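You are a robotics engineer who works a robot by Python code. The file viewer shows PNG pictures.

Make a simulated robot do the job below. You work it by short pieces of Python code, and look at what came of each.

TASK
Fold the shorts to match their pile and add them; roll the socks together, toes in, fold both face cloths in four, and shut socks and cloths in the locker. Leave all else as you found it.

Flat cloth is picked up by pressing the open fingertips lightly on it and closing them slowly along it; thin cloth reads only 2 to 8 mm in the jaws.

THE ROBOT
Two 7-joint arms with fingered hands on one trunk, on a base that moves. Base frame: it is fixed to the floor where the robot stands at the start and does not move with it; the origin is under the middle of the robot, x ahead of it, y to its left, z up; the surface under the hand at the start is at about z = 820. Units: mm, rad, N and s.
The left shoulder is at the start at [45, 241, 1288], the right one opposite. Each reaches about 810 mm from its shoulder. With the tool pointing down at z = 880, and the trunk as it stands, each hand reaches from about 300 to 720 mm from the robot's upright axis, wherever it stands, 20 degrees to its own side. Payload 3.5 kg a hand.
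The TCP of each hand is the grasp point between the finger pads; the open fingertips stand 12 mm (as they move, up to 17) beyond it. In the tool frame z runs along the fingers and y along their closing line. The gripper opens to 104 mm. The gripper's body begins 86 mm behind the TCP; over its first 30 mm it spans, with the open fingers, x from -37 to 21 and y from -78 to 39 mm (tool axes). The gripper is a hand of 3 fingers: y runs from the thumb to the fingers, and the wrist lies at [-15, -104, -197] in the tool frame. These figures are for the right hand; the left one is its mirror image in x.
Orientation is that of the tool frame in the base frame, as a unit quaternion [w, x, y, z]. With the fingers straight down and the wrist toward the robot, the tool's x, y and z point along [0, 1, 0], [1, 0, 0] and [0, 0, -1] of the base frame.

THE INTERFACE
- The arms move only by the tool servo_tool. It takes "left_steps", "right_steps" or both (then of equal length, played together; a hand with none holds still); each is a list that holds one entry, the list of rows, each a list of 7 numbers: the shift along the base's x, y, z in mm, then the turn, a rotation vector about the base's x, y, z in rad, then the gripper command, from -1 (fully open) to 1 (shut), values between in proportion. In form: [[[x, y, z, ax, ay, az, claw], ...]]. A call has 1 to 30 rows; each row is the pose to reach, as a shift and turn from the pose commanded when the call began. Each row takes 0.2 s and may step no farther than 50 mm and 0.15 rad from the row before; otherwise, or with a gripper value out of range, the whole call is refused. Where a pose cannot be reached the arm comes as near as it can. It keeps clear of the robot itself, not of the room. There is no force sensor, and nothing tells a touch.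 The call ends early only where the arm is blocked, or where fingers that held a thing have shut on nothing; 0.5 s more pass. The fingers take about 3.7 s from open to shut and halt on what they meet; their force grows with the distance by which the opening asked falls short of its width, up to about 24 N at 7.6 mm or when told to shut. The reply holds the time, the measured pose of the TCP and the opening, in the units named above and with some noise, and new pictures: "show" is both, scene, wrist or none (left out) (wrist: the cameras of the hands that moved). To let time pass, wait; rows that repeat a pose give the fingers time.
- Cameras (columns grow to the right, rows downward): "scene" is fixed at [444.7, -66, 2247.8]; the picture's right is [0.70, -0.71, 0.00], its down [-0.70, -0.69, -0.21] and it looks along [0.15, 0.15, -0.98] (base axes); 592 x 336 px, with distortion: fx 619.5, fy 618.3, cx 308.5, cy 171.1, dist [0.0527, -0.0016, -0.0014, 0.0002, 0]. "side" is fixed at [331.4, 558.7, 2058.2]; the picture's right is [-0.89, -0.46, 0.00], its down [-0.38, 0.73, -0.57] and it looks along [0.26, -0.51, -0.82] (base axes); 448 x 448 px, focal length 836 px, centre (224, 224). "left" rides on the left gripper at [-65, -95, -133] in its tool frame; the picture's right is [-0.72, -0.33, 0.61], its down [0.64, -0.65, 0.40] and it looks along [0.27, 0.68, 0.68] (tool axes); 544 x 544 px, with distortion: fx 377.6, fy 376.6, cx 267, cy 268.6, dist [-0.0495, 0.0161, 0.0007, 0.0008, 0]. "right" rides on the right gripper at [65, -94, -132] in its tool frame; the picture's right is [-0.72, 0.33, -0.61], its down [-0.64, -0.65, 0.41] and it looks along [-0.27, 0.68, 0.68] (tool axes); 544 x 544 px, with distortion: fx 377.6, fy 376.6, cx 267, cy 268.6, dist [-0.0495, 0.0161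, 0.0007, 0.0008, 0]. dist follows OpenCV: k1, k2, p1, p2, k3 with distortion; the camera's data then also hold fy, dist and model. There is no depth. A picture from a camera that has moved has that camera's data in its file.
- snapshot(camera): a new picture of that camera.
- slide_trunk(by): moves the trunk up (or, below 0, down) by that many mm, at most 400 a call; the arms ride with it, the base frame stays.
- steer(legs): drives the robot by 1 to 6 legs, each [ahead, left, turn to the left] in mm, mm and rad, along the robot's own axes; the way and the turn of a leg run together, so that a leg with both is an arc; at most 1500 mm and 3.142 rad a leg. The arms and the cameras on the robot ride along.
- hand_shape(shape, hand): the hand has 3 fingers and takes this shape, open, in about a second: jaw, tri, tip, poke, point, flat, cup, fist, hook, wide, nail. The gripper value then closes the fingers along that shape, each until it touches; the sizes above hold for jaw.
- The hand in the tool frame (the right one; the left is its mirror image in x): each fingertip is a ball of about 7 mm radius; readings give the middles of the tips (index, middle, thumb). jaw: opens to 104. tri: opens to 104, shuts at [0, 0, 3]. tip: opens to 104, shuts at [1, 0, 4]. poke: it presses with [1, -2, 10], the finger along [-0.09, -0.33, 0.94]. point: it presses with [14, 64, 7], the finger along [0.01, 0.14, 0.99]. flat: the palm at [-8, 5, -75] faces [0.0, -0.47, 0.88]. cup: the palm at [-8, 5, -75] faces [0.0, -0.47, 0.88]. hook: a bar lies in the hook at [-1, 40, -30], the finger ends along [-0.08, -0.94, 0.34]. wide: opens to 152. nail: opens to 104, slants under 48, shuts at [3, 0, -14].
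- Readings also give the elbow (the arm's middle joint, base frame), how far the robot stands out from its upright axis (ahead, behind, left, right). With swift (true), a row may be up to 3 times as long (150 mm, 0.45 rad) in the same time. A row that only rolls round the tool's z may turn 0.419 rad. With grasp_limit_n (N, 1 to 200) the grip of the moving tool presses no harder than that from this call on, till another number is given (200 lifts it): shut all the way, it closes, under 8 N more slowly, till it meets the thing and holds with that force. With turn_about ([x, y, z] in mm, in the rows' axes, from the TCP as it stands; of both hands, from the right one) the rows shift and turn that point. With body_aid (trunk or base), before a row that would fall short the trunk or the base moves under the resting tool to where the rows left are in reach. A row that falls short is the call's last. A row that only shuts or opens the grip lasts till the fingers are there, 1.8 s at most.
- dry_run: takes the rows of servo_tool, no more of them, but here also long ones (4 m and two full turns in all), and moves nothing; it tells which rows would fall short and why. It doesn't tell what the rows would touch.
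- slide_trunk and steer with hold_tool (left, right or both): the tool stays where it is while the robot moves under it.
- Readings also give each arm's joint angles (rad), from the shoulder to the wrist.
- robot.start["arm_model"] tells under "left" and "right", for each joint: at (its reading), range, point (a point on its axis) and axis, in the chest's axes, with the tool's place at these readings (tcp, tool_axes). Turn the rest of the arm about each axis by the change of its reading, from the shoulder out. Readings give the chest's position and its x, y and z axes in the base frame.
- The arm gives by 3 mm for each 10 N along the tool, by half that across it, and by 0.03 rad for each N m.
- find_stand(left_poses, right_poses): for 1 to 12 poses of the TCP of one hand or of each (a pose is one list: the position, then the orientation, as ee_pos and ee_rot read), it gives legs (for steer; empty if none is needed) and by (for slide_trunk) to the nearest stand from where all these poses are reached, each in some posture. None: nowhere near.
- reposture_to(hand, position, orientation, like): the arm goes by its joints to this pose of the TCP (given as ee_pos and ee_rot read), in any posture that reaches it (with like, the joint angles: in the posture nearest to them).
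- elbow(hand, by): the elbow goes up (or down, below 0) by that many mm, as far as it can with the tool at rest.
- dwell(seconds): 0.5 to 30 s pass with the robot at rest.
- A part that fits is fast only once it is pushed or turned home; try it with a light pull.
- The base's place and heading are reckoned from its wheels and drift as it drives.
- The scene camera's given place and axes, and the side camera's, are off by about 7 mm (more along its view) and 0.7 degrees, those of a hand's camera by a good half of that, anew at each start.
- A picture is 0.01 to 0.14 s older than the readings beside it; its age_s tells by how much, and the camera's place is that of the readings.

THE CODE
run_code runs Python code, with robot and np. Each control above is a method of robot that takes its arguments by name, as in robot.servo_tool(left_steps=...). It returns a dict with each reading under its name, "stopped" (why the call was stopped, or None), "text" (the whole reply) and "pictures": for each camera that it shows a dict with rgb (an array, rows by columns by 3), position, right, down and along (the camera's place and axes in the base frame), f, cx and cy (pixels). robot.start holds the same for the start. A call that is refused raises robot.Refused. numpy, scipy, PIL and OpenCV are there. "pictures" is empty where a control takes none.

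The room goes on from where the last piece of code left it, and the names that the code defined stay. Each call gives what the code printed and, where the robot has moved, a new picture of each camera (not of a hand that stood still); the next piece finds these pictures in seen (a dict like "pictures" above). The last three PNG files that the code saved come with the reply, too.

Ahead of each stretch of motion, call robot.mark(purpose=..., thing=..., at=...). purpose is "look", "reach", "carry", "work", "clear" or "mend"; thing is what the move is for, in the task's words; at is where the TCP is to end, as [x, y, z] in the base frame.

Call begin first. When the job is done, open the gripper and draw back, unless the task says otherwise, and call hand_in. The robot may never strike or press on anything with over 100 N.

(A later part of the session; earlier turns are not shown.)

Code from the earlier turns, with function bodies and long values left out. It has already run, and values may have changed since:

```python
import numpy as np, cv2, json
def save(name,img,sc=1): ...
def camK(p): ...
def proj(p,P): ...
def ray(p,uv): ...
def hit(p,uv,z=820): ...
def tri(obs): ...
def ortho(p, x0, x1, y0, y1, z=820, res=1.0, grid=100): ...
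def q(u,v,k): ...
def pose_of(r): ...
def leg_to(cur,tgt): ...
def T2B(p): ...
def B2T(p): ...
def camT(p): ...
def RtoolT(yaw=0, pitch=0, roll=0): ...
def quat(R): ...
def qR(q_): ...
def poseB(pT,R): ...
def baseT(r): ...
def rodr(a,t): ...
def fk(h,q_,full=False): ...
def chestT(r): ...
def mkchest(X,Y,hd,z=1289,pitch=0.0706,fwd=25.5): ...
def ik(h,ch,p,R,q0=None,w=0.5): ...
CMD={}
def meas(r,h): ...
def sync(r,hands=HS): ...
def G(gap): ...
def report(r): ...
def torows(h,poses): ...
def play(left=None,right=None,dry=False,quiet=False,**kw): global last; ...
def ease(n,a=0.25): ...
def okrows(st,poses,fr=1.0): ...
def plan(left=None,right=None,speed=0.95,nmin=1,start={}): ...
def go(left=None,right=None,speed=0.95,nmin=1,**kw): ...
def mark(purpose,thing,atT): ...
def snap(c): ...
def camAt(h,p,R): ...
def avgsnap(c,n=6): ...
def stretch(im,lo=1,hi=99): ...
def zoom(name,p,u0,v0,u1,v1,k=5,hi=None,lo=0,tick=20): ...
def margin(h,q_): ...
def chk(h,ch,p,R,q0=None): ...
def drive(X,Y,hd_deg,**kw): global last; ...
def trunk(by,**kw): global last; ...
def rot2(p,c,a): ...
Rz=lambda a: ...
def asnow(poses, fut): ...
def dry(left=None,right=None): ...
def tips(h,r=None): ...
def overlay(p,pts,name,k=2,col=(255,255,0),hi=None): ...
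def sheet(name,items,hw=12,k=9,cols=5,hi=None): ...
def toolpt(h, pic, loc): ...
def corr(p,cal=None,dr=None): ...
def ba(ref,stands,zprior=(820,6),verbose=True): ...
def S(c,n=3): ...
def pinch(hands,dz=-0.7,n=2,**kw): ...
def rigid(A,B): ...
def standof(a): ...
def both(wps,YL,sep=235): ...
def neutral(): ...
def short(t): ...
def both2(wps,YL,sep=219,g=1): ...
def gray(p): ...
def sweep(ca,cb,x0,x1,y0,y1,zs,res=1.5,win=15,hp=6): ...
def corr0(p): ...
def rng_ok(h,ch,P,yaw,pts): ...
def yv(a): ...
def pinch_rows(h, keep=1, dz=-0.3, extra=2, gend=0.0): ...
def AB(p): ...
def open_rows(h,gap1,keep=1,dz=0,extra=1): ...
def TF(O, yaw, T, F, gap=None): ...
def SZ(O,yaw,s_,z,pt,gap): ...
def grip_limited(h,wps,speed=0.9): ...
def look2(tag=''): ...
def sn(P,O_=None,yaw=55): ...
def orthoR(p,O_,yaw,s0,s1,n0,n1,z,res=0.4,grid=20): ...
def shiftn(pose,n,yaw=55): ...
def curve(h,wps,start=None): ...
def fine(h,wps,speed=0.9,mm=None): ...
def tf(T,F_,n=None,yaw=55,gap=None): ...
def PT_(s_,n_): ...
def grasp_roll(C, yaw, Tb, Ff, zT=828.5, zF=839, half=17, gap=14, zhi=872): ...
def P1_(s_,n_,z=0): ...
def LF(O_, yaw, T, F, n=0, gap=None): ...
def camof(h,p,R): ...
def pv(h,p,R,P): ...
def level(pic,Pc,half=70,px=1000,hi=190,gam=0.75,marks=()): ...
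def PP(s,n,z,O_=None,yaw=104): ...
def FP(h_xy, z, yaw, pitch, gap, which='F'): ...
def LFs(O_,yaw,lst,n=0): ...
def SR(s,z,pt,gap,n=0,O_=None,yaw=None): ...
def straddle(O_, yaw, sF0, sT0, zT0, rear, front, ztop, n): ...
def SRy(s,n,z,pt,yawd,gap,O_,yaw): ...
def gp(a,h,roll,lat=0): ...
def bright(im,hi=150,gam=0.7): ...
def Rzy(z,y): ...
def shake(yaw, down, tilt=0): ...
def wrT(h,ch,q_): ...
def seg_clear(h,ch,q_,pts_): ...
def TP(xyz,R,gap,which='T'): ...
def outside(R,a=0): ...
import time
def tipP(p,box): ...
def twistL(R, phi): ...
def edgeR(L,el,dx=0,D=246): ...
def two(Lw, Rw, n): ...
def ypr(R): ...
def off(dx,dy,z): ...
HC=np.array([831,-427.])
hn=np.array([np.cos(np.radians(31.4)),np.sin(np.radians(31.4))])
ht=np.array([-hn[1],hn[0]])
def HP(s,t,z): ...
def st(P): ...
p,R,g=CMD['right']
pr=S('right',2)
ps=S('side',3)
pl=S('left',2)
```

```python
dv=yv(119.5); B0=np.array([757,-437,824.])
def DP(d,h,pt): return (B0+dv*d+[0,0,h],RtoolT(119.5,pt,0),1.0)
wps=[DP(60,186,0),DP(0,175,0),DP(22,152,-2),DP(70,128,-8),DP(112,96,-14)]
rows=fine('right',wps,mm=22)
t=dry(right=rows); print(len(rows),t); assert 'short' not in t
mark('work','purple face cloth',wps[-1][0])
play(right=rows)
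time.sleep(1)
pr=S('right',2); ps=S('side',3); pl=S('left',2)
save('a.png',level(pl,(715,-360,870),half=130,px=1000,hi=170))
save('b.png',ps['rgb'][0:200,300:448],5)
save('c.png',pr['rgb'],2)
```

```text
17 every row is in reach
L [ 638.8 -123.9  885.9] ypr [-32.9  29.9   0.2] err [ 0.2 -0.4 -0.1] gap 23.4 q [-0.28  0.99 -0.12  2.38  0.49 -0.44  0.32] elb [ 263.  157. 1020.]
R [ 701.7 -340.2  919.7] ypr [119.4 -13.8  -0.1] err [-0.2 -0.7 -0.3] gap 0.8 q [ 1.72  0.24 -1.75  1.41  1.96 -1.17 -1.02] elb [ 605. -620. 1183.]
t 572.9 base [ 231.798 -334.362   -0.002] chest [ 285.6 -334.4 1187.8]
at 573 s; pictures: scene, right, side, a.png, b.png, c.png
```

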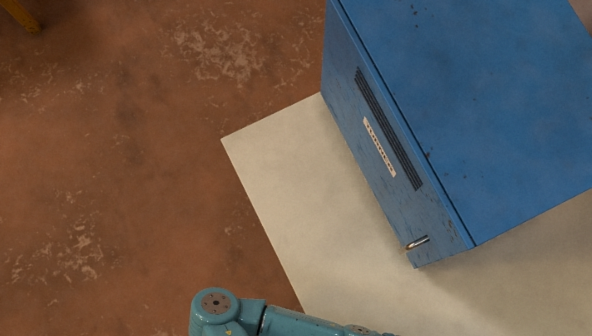

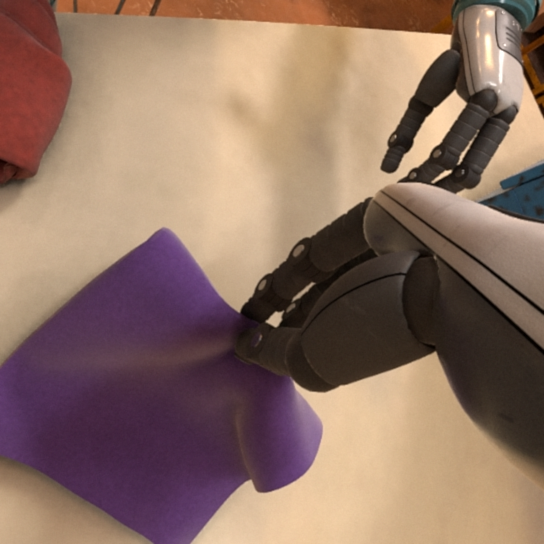

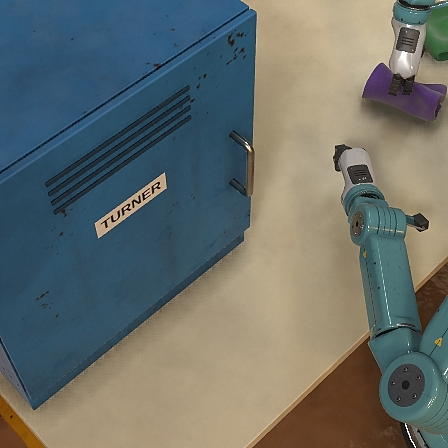

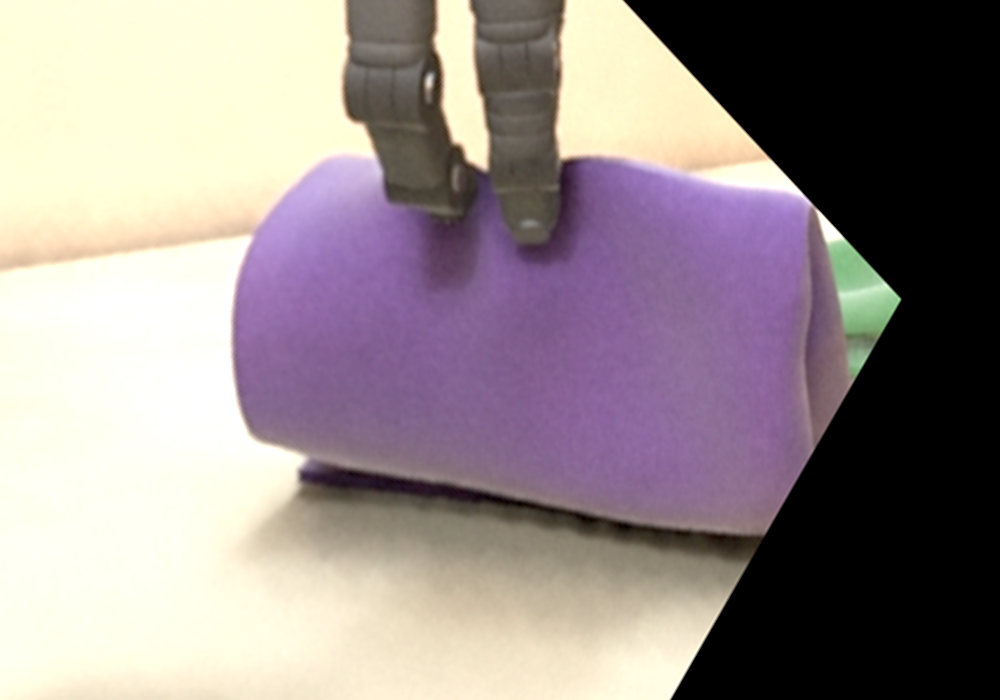

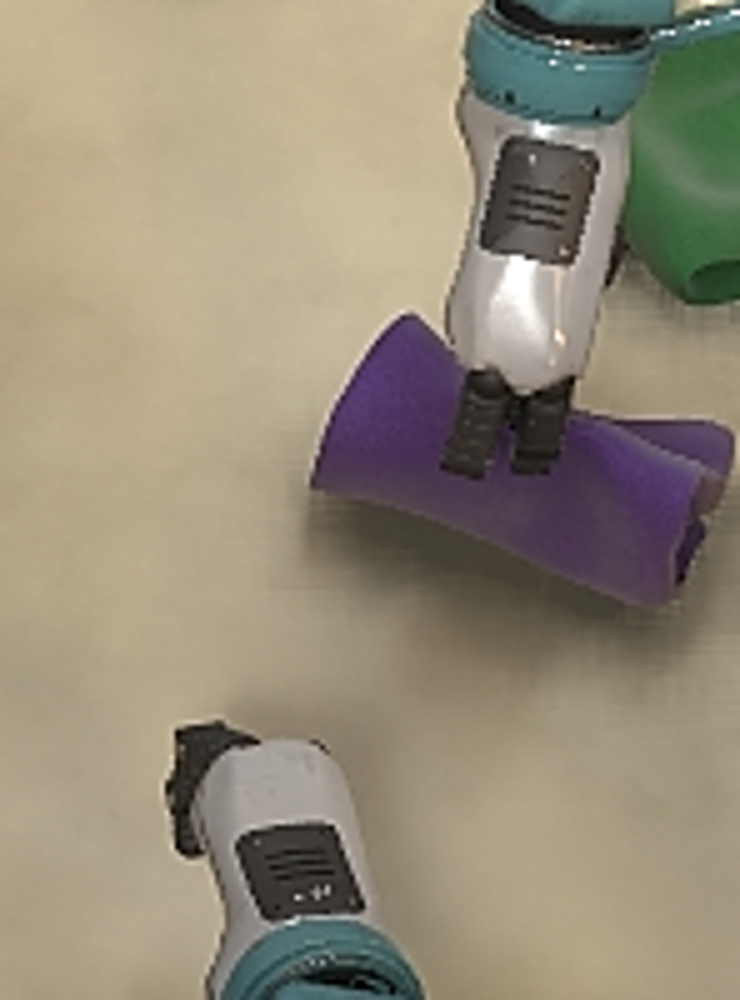

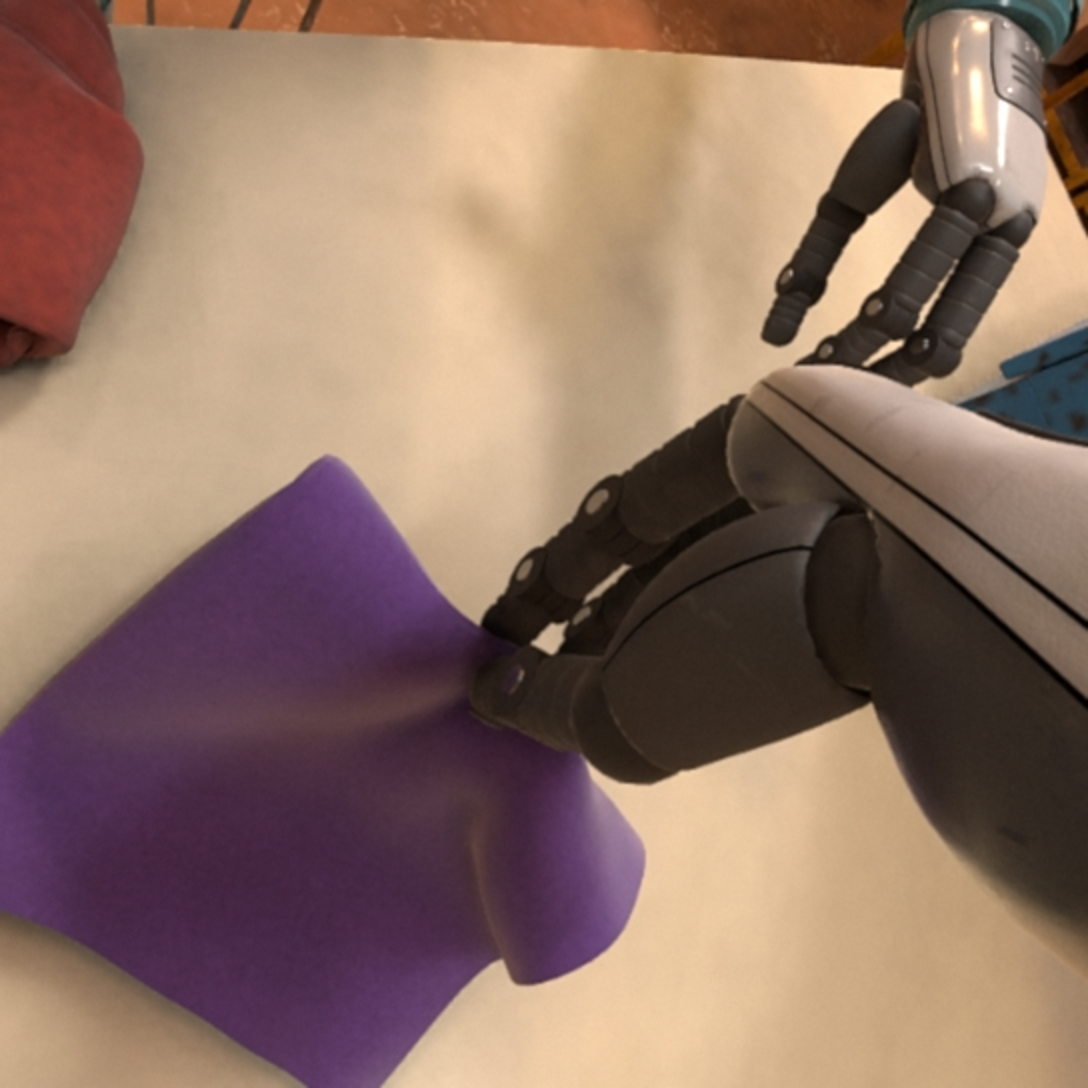

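```python
pl=S('left',5)
save('a.png',level(pl,(745,-330,830),half=50,px=1000,hi=130))
zoom('b.png',pl,370,90,544,260,k=5,hi=140)
def dl(P): d=np.array(P[:2])-B0[:2]; return np.round([d@dv[:2],d@yv(29.5)[:2]])
print(np.array(corr(pl)['position']).round(0),dl(CMD['right'][0]))
```

```text
[ 487. -104.  952.] [112.  -0.]
at 573 s; pictures: a.png, b.png
```

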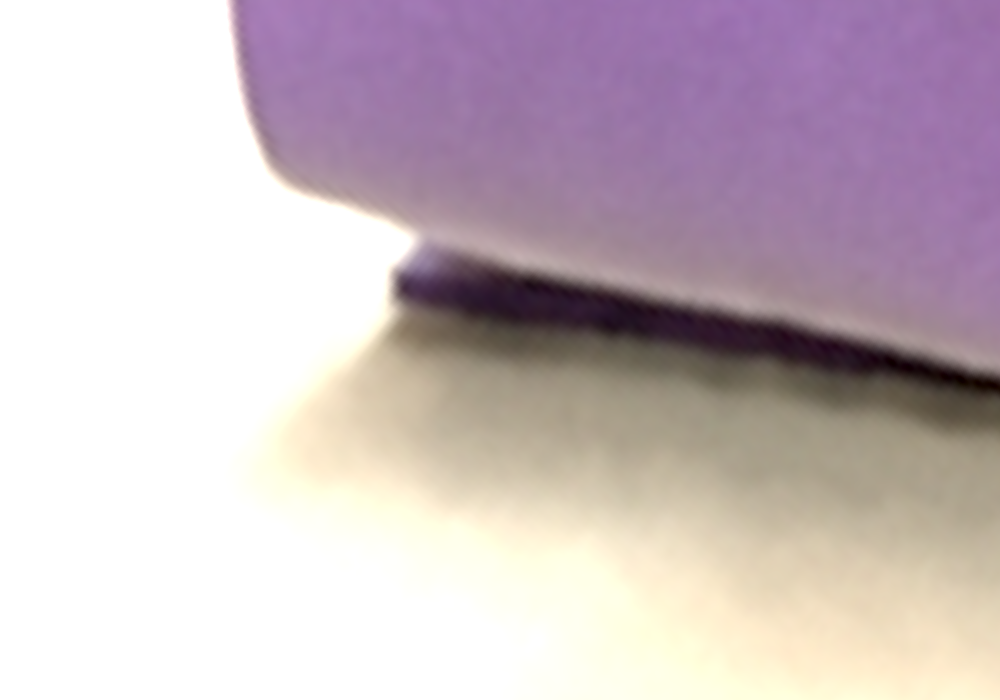

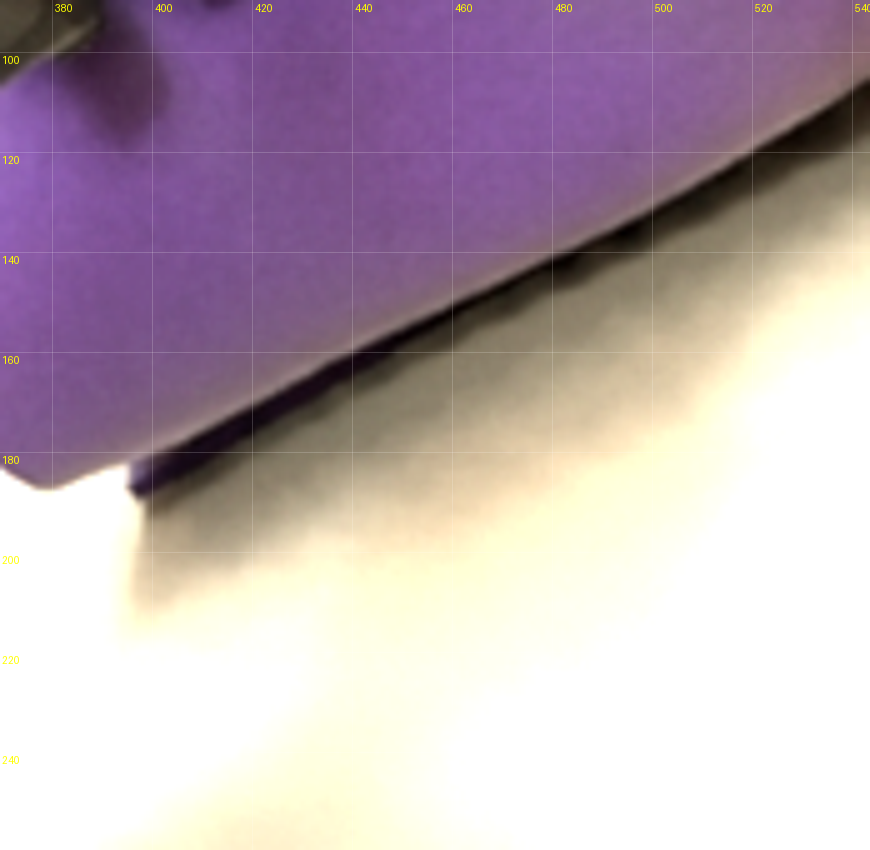

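```python
for uv in [(397,190),(440,164),(500,133),(540,108)]:
    P=hit(pl,uv,821.5); print(uv,P.round(0),dl(P))
for uv in [(191,543),(155,543),(0,458),(40,470),(100,510),(250,483)]:
    P=hit(pr,uv,829); print('R',uv,P.round(0),dl(P))
save('a.png',bright(ortho(pr,600,900,-520,-230,z=829,res=0.35,grid=50),230))
```

```text
(397, 190) [ 783. -347.  822.] [66. 67.]
(440, 164) [ 740. -368.  822.] [68. 19.]
(500, 133) [ 686. -383.  822.] [ 82. -35.]
(540, 108) [ 660. -399.  822.] [ 81. -66.]
R (191, 543) [ 803. -386.  829.] [21. 65.]
R (155, 543) [ 790. -403.  829.] [13. 45.]
R (0, 458) [ 706. -451.  829.] [ 13. -52.]
R (40, 470) [ 721. -438.  829.] [ 17. -32.]
R (100, 510) [ 756. -421.  829.] [14.  7.]
R (250, 483) [ 797. -338.  829.] [66. 84.]
at 573 s; pictures: a.png
```

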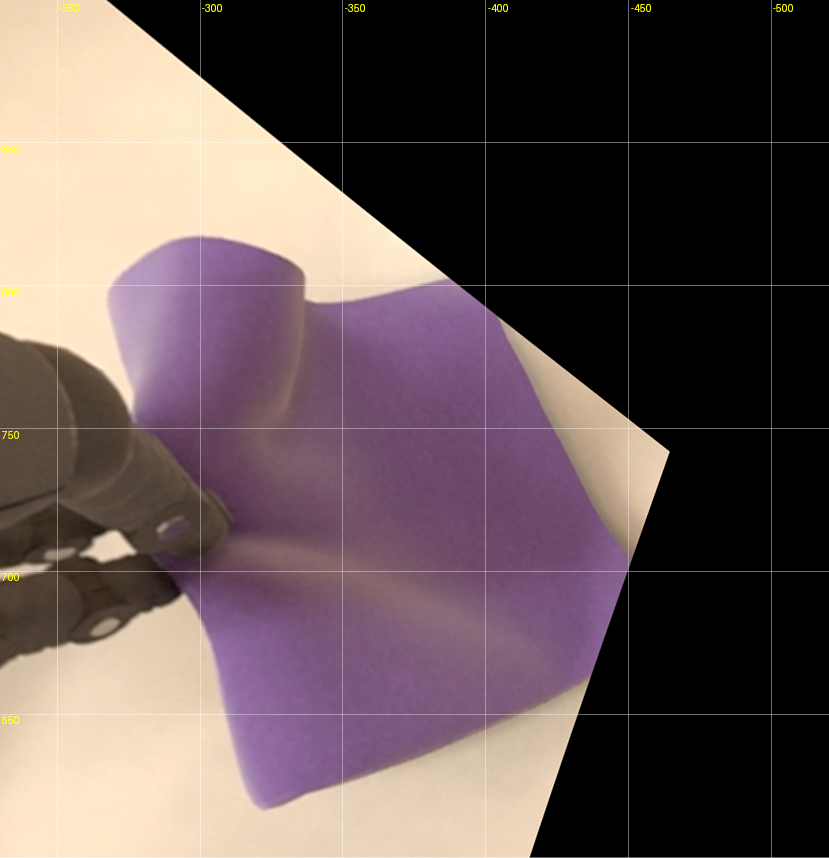

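```python
wps=[DP(140,122,-8),DP(168,134,-4)]
rows=fine('right',wps,mm=14)
t=dry(right=rows); print(len(rows),t); assert 'short' not in t
mark('work','purple face cloth',wps[-1][0])
play(right=rows)
time.sleep(1)
pr=S('right',2); ps=S('side',3); pl=S('left',3)
save('a.png',level(pl,(700,-320,870),half=130,px=1000,hi=170))
save('b.png',ps['rgb'][0:200,300:448],5)
save('c.png',pr['rgb'],2)
```

```text
6 every row is in reach
L [ 638.8 -123.9  885.9] ypr [-32.9  29.9   0.2] err [ 0.2 -0.4 -0.1] gap 23.4 q [-0.28  0.99 -0.12  2.38  0.49 -0.44  0.32] elb [ 263.  157. 1020.]
R [ 674.4 -291.2  957.6] ypr [119.7  -4.    0.2] err [ 0.1 -0.4 -0.4] gap 0.8 q [ 1.72  0.21 -1.66  1.42  2.07 -1.15 -1.  ] elb [ 606. -611. 1184.]
t 574.4 base [ 231.798 -334.362   -0.002] chest [ 285.8 -334.4 1187.3]
at 575 s; pictures: scene, right, side, a.png, b.png, c.png
```

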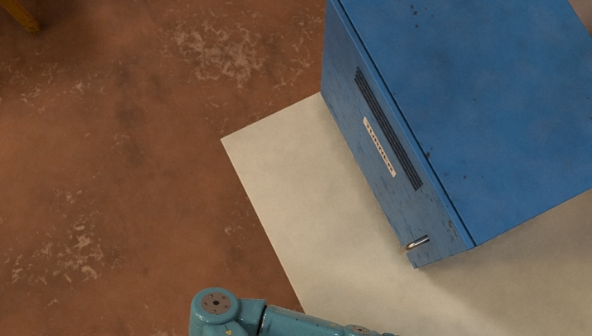

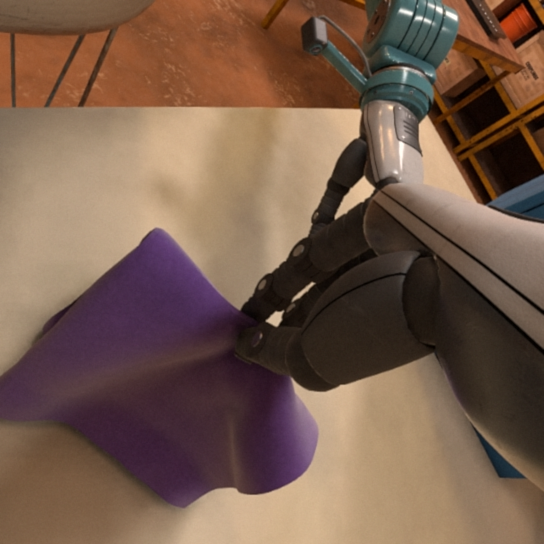

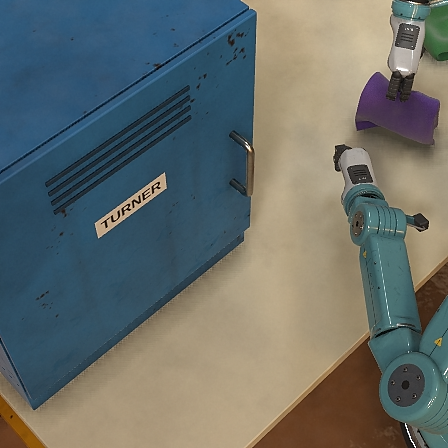

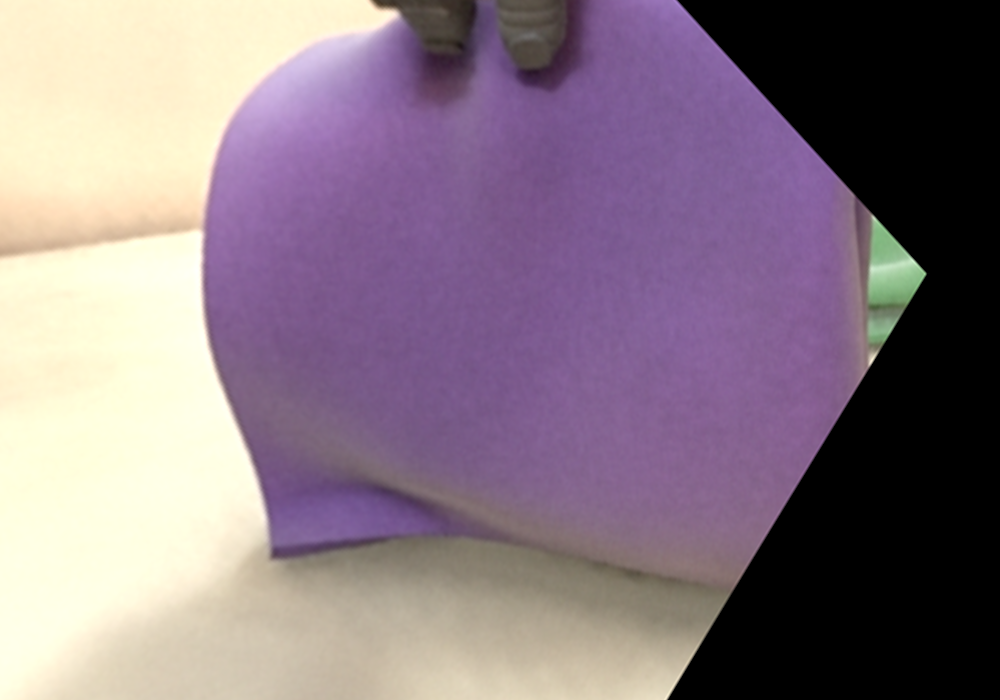

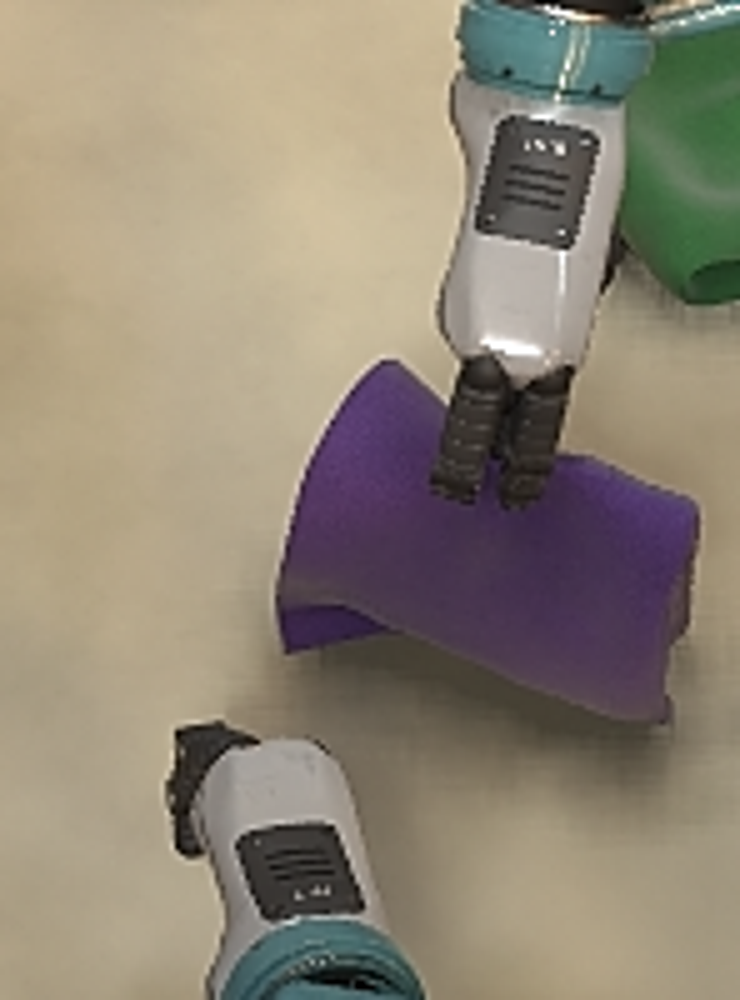

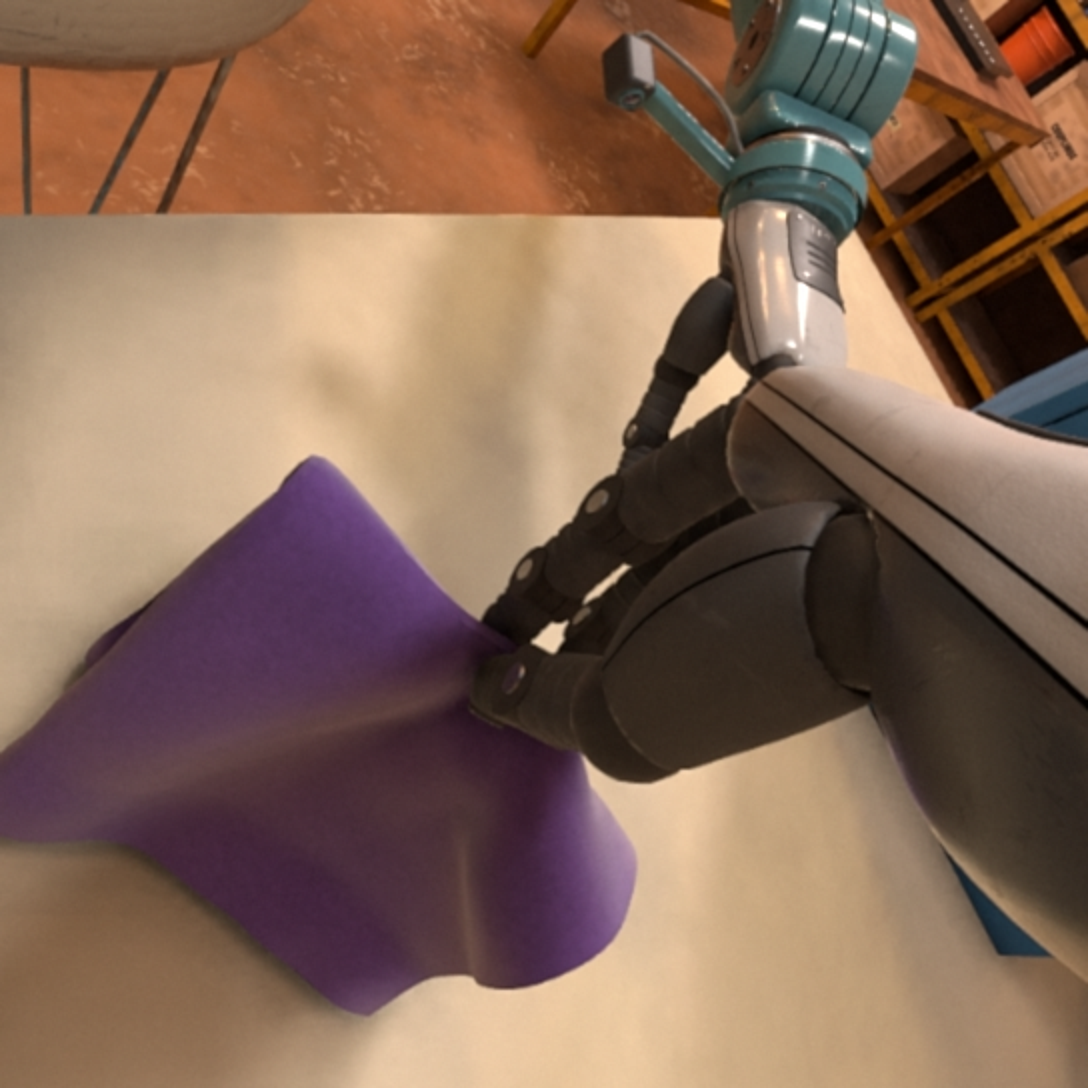

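```python
wps=[DP(196,153,-8)]
rows=fine('right',wps,mm=10)
t=dry(right=rows); print(len(rows),t); assert 'short' not in t
mark('work','purple face cloth',wps[-1][0])
play(right=rows)
time.sleep(1)
pr=S('right',2); ps=S('side',3); pl=S('left',3)
save('a.png',level(pl,(685,-290,870),half=130,px=1000,hi=170))
save('b.png',ps['rgb'][0:200,300:448],5)
```

```text
4 every row is in reach
L [ 638.8 -124.   885.8] ypr [-32.9  29.9   0.2] err [ 0.2 -0.5 -0.2] gap 23.4 q [-0.28  0.99 -0.12  2.38  0.49 -0.44  0.32] elb [ 263.  157. 1020.]
R [ 660.4 -267.2  976.7] ypr [119.5  -7.6  -0. ] err [-0.1 -0.8 -0.3] gap 0.8 q [ 1.78  0.13 -1.66  1.43  2.04 -1.16 -0.89] elb [ 608. -586. 1202.]
t 576.5 base [ 231.798 -334.362   -0.002] chest [ 285.8 -334.5 1187.3]
at 580 s; pictures: scene, right, side, a.png, b.png
```

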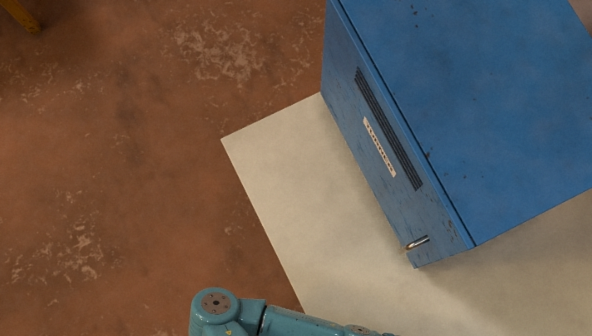

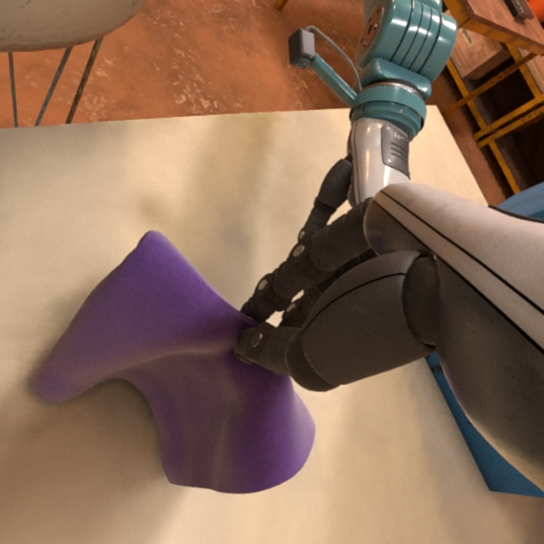

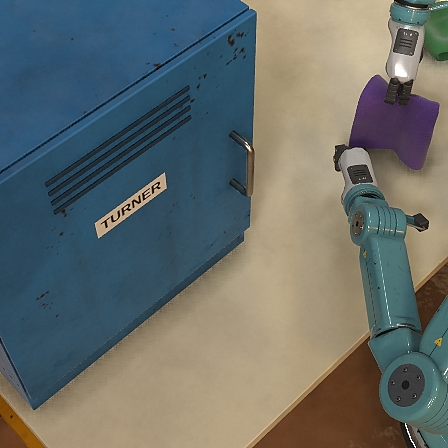

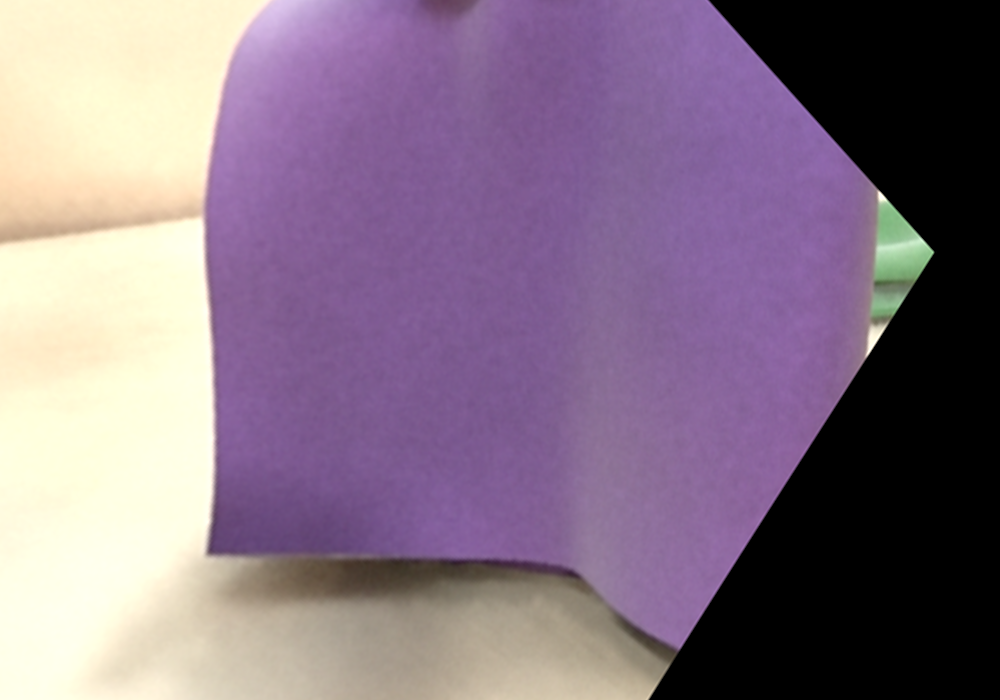

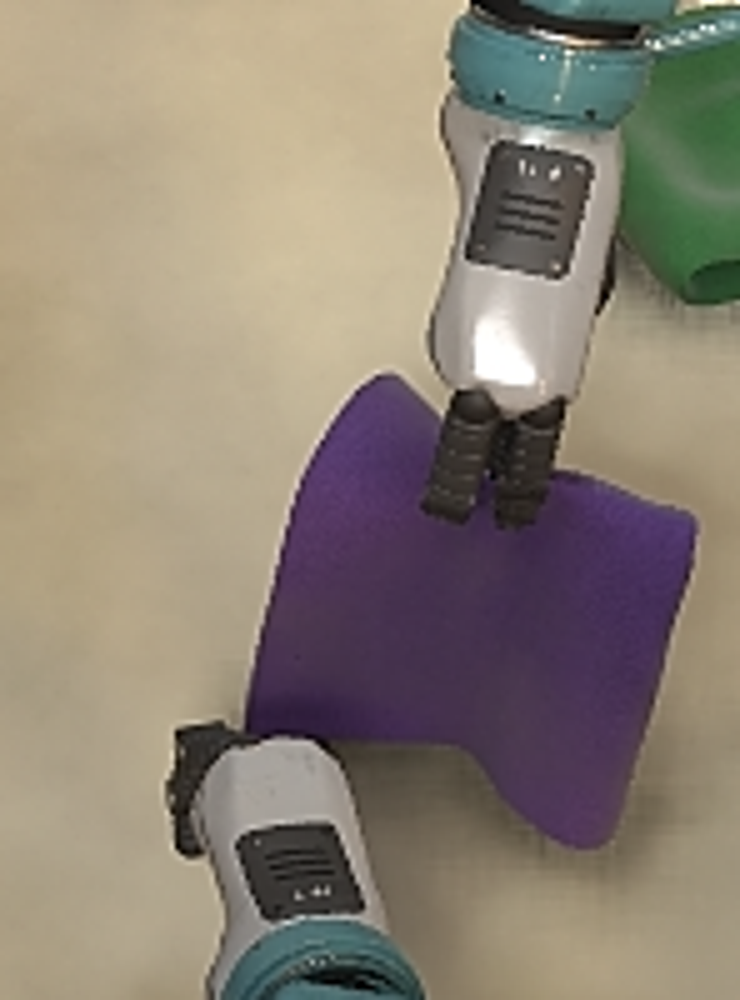

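```python
B1=np.r_[CMD['right'][0][:2],824.]; dv2=yv(-69)
def DQ(d,h,pt,yw=111): return (B1+dv2*d+[0,0,h],RtoolT(yw,pt,0),1.0)
wps=[DQ(20,146,4,116),DQ(62,134,14,112),DQ(108,104,22)]
rows=fine('right',wps,mm=13)
t=dry(right=rows); print(len(rows),t); assert 'short' not in t
mark('work','purple face cloth',wps[-1][0])
play(right=rows)
time.sleep(1)
pr=S('right',2); ps=S('side',3); pl=S('left',3)
save('a.png',level(pl,(685,-330,870),half=130,px=1000,hi=170))
save('b.png',ps['rgb'][0:200,300:448],5)
save('c.png',pr['rgb'],2)
```

```text
17 every row is in reach
L [ 638.8 -123.8  885.8] ypr [-32.9  29.9   0.2] err [ 0.1 -0.3 -0.2] gap 23.4 q [-0.28  0.99 -0.12  2.38  0.49 -0.44  0.32] elb [ 263.  157. 1020.]
R [ 699.3 -368.1  927.6] ypr [110.8  21.8   0.1] err [ 0.2 -0.8 -0.4] gap 0.8 q [ 1.39  0.54 -1.43  1.37  2.31 -1.14 -1.4 ] elb [ 565. -706. 1103.]
t 583.9 base [ 231.798 -334.362   -0.002] chest [ 285.6 -334.4 1188.1]
at 584 s; pictures: scene, right, side, a.png, b.png, c.png
```

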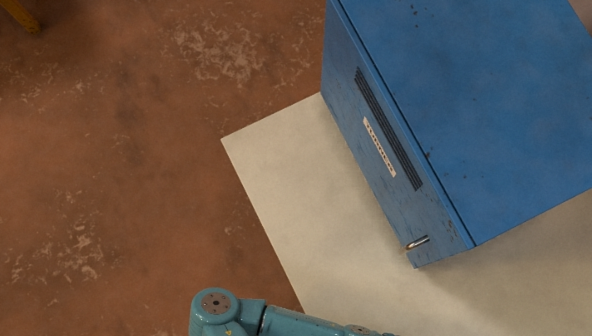

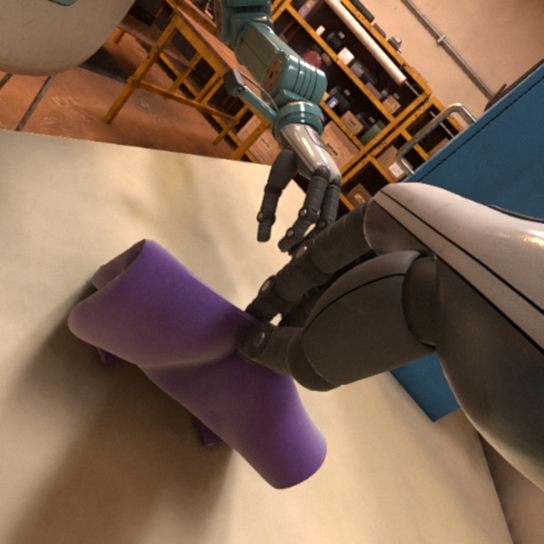

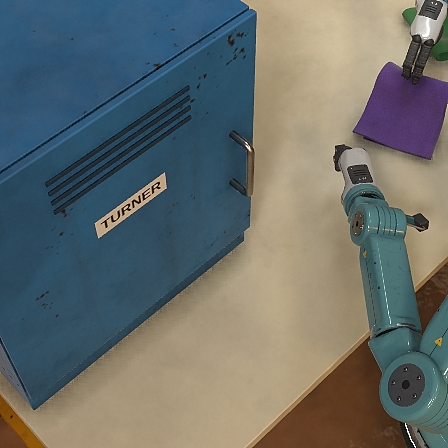

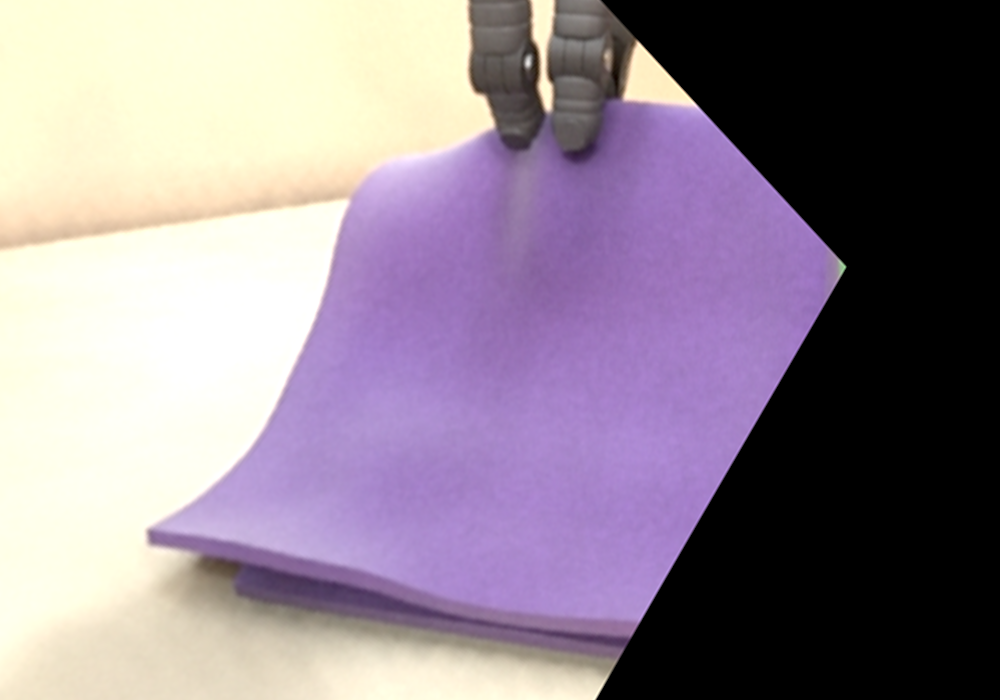

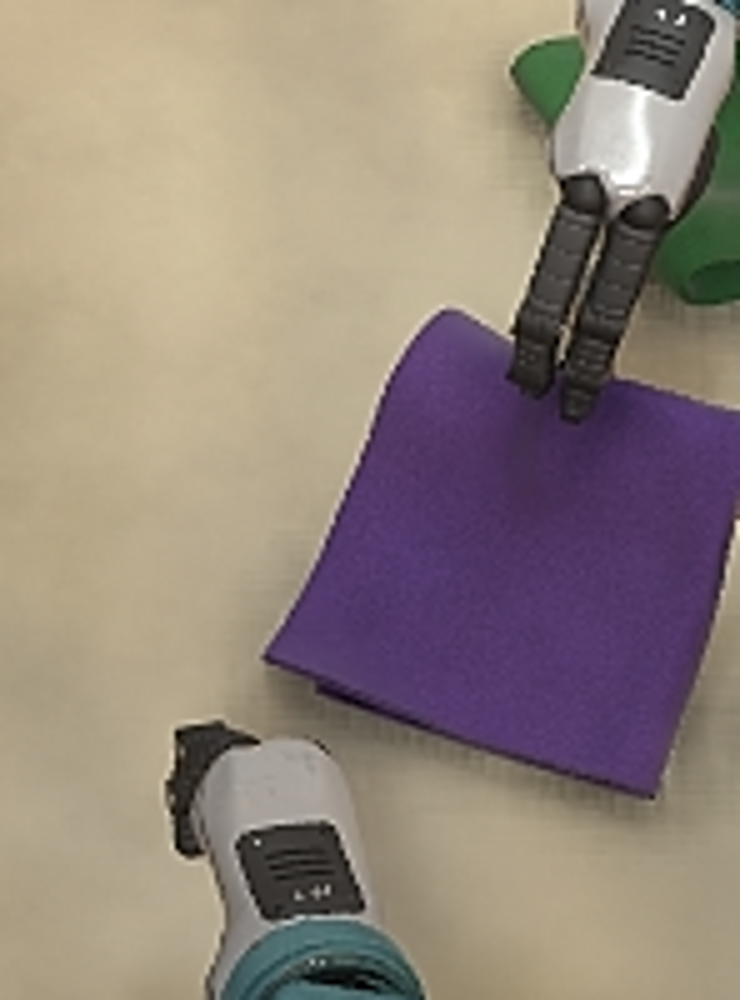

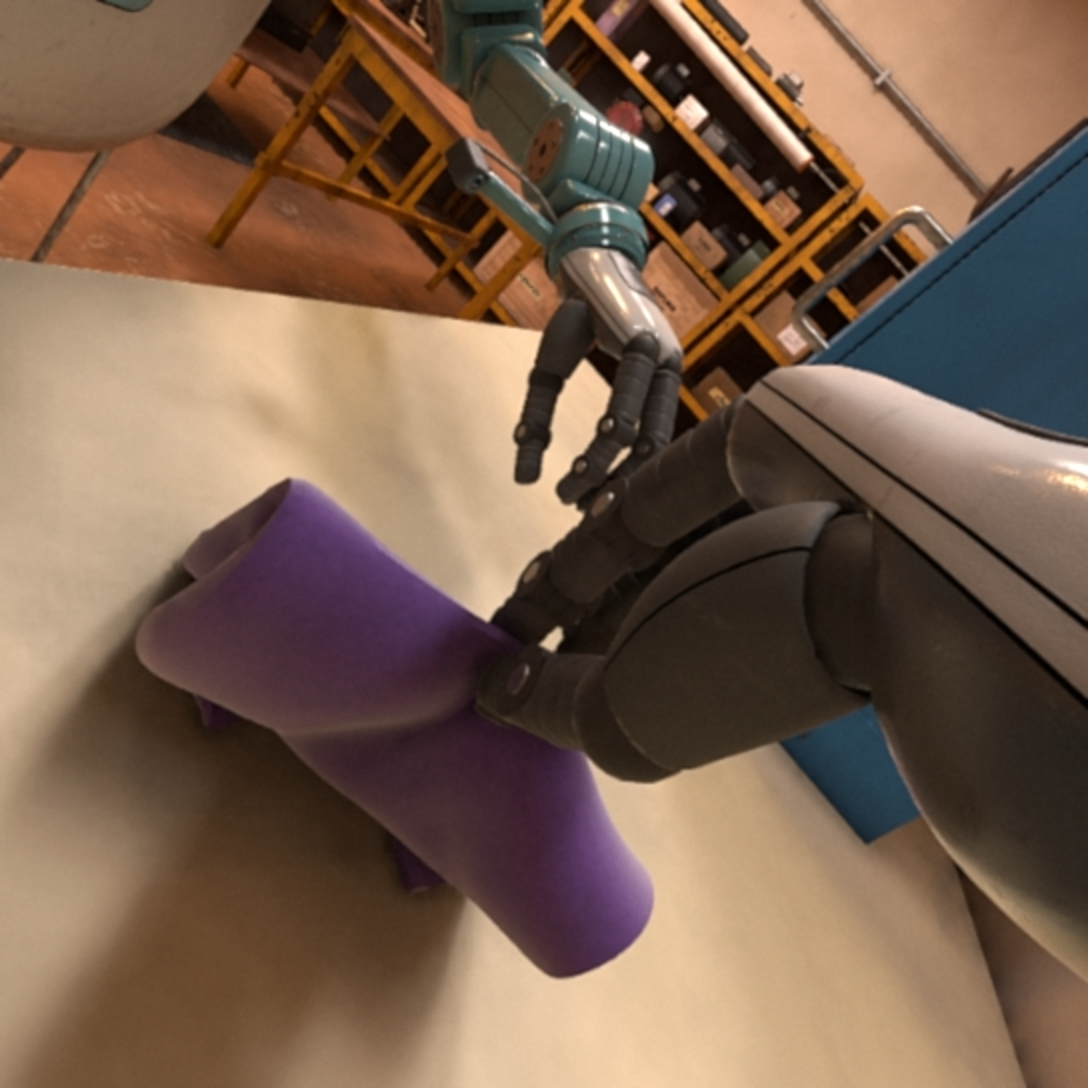

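```python
pr=S('right',5)
def dl(P): d=np.array(P[:2])-B1[:2]; return np.round([d@dv2[:2],d@yv(21)[:2]])
for uv in [(104,363),(207,445),(197,420),(222,442)]:
    P=hit(pr,uv,823); print('R',uv,P.round(0),dl(P))
print('top end', dl(hit(ps,(352.5,131.5),828)+[4,35,0]), dl(hit(ps,(431,159),828)+[4,35,0]))
save('a.png',level(pr,(690,-340,850),half=100,px=1100,hi=110,gam=0.7))
zoom('b.png',pr,60,300,260,480,k=5,hi=90)
```

```text
R (104, 363) [ 652. -350.  823.] [ 75. -38.]
R (207, 445) [ 735. -327.  823.] [83. 48.]
R (197, 420) [ 719. -319.  823.] [70. 35.]
R (222, 442) [ 742. -314.  823.] [74. 59.]
top end [16. 85.] [ 15. -74.]
at 584 s; pictures: a.png, b.png
```

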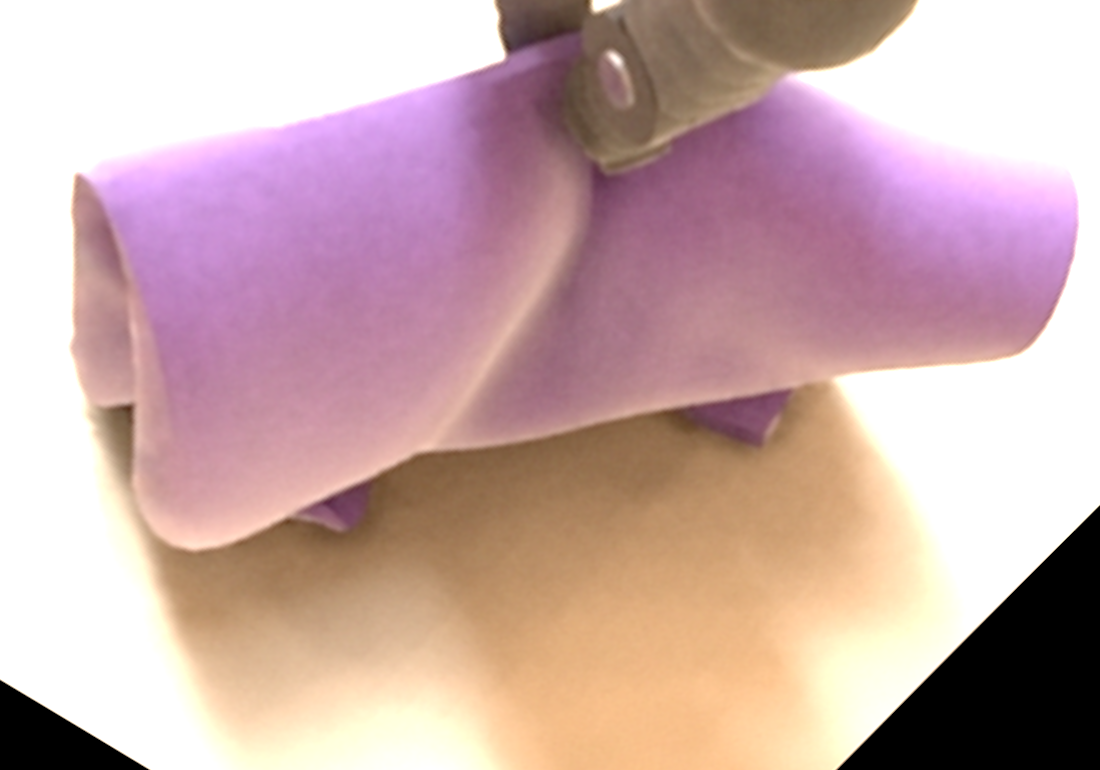

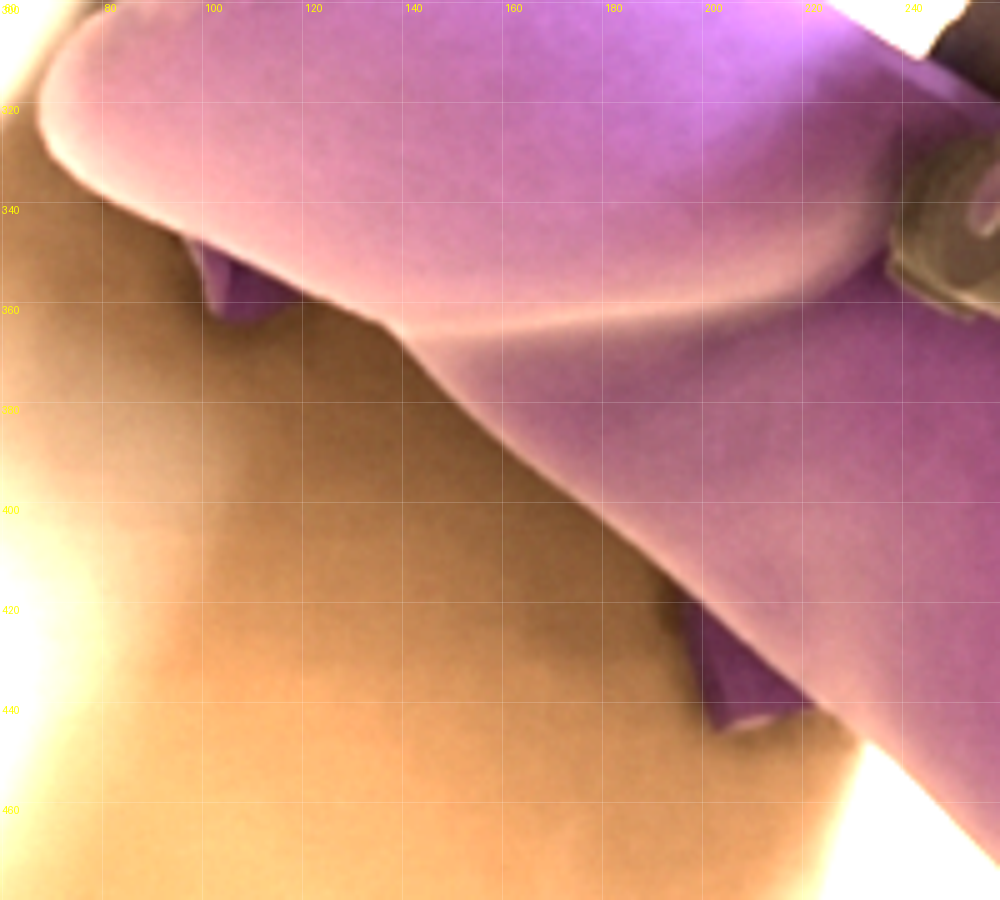

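```python
zoom('a.png',pr,380,80,500,190,k=8,hi=230)
pc=S('scene',5); ps=S('side',5)
zoom('b.png',pc,380,210,480,290,k=9)
zoom('c.png',ps,215,115,275,215,k=9)
```

```text
at 584 s; pictures: a.png, b.png, c.png
```

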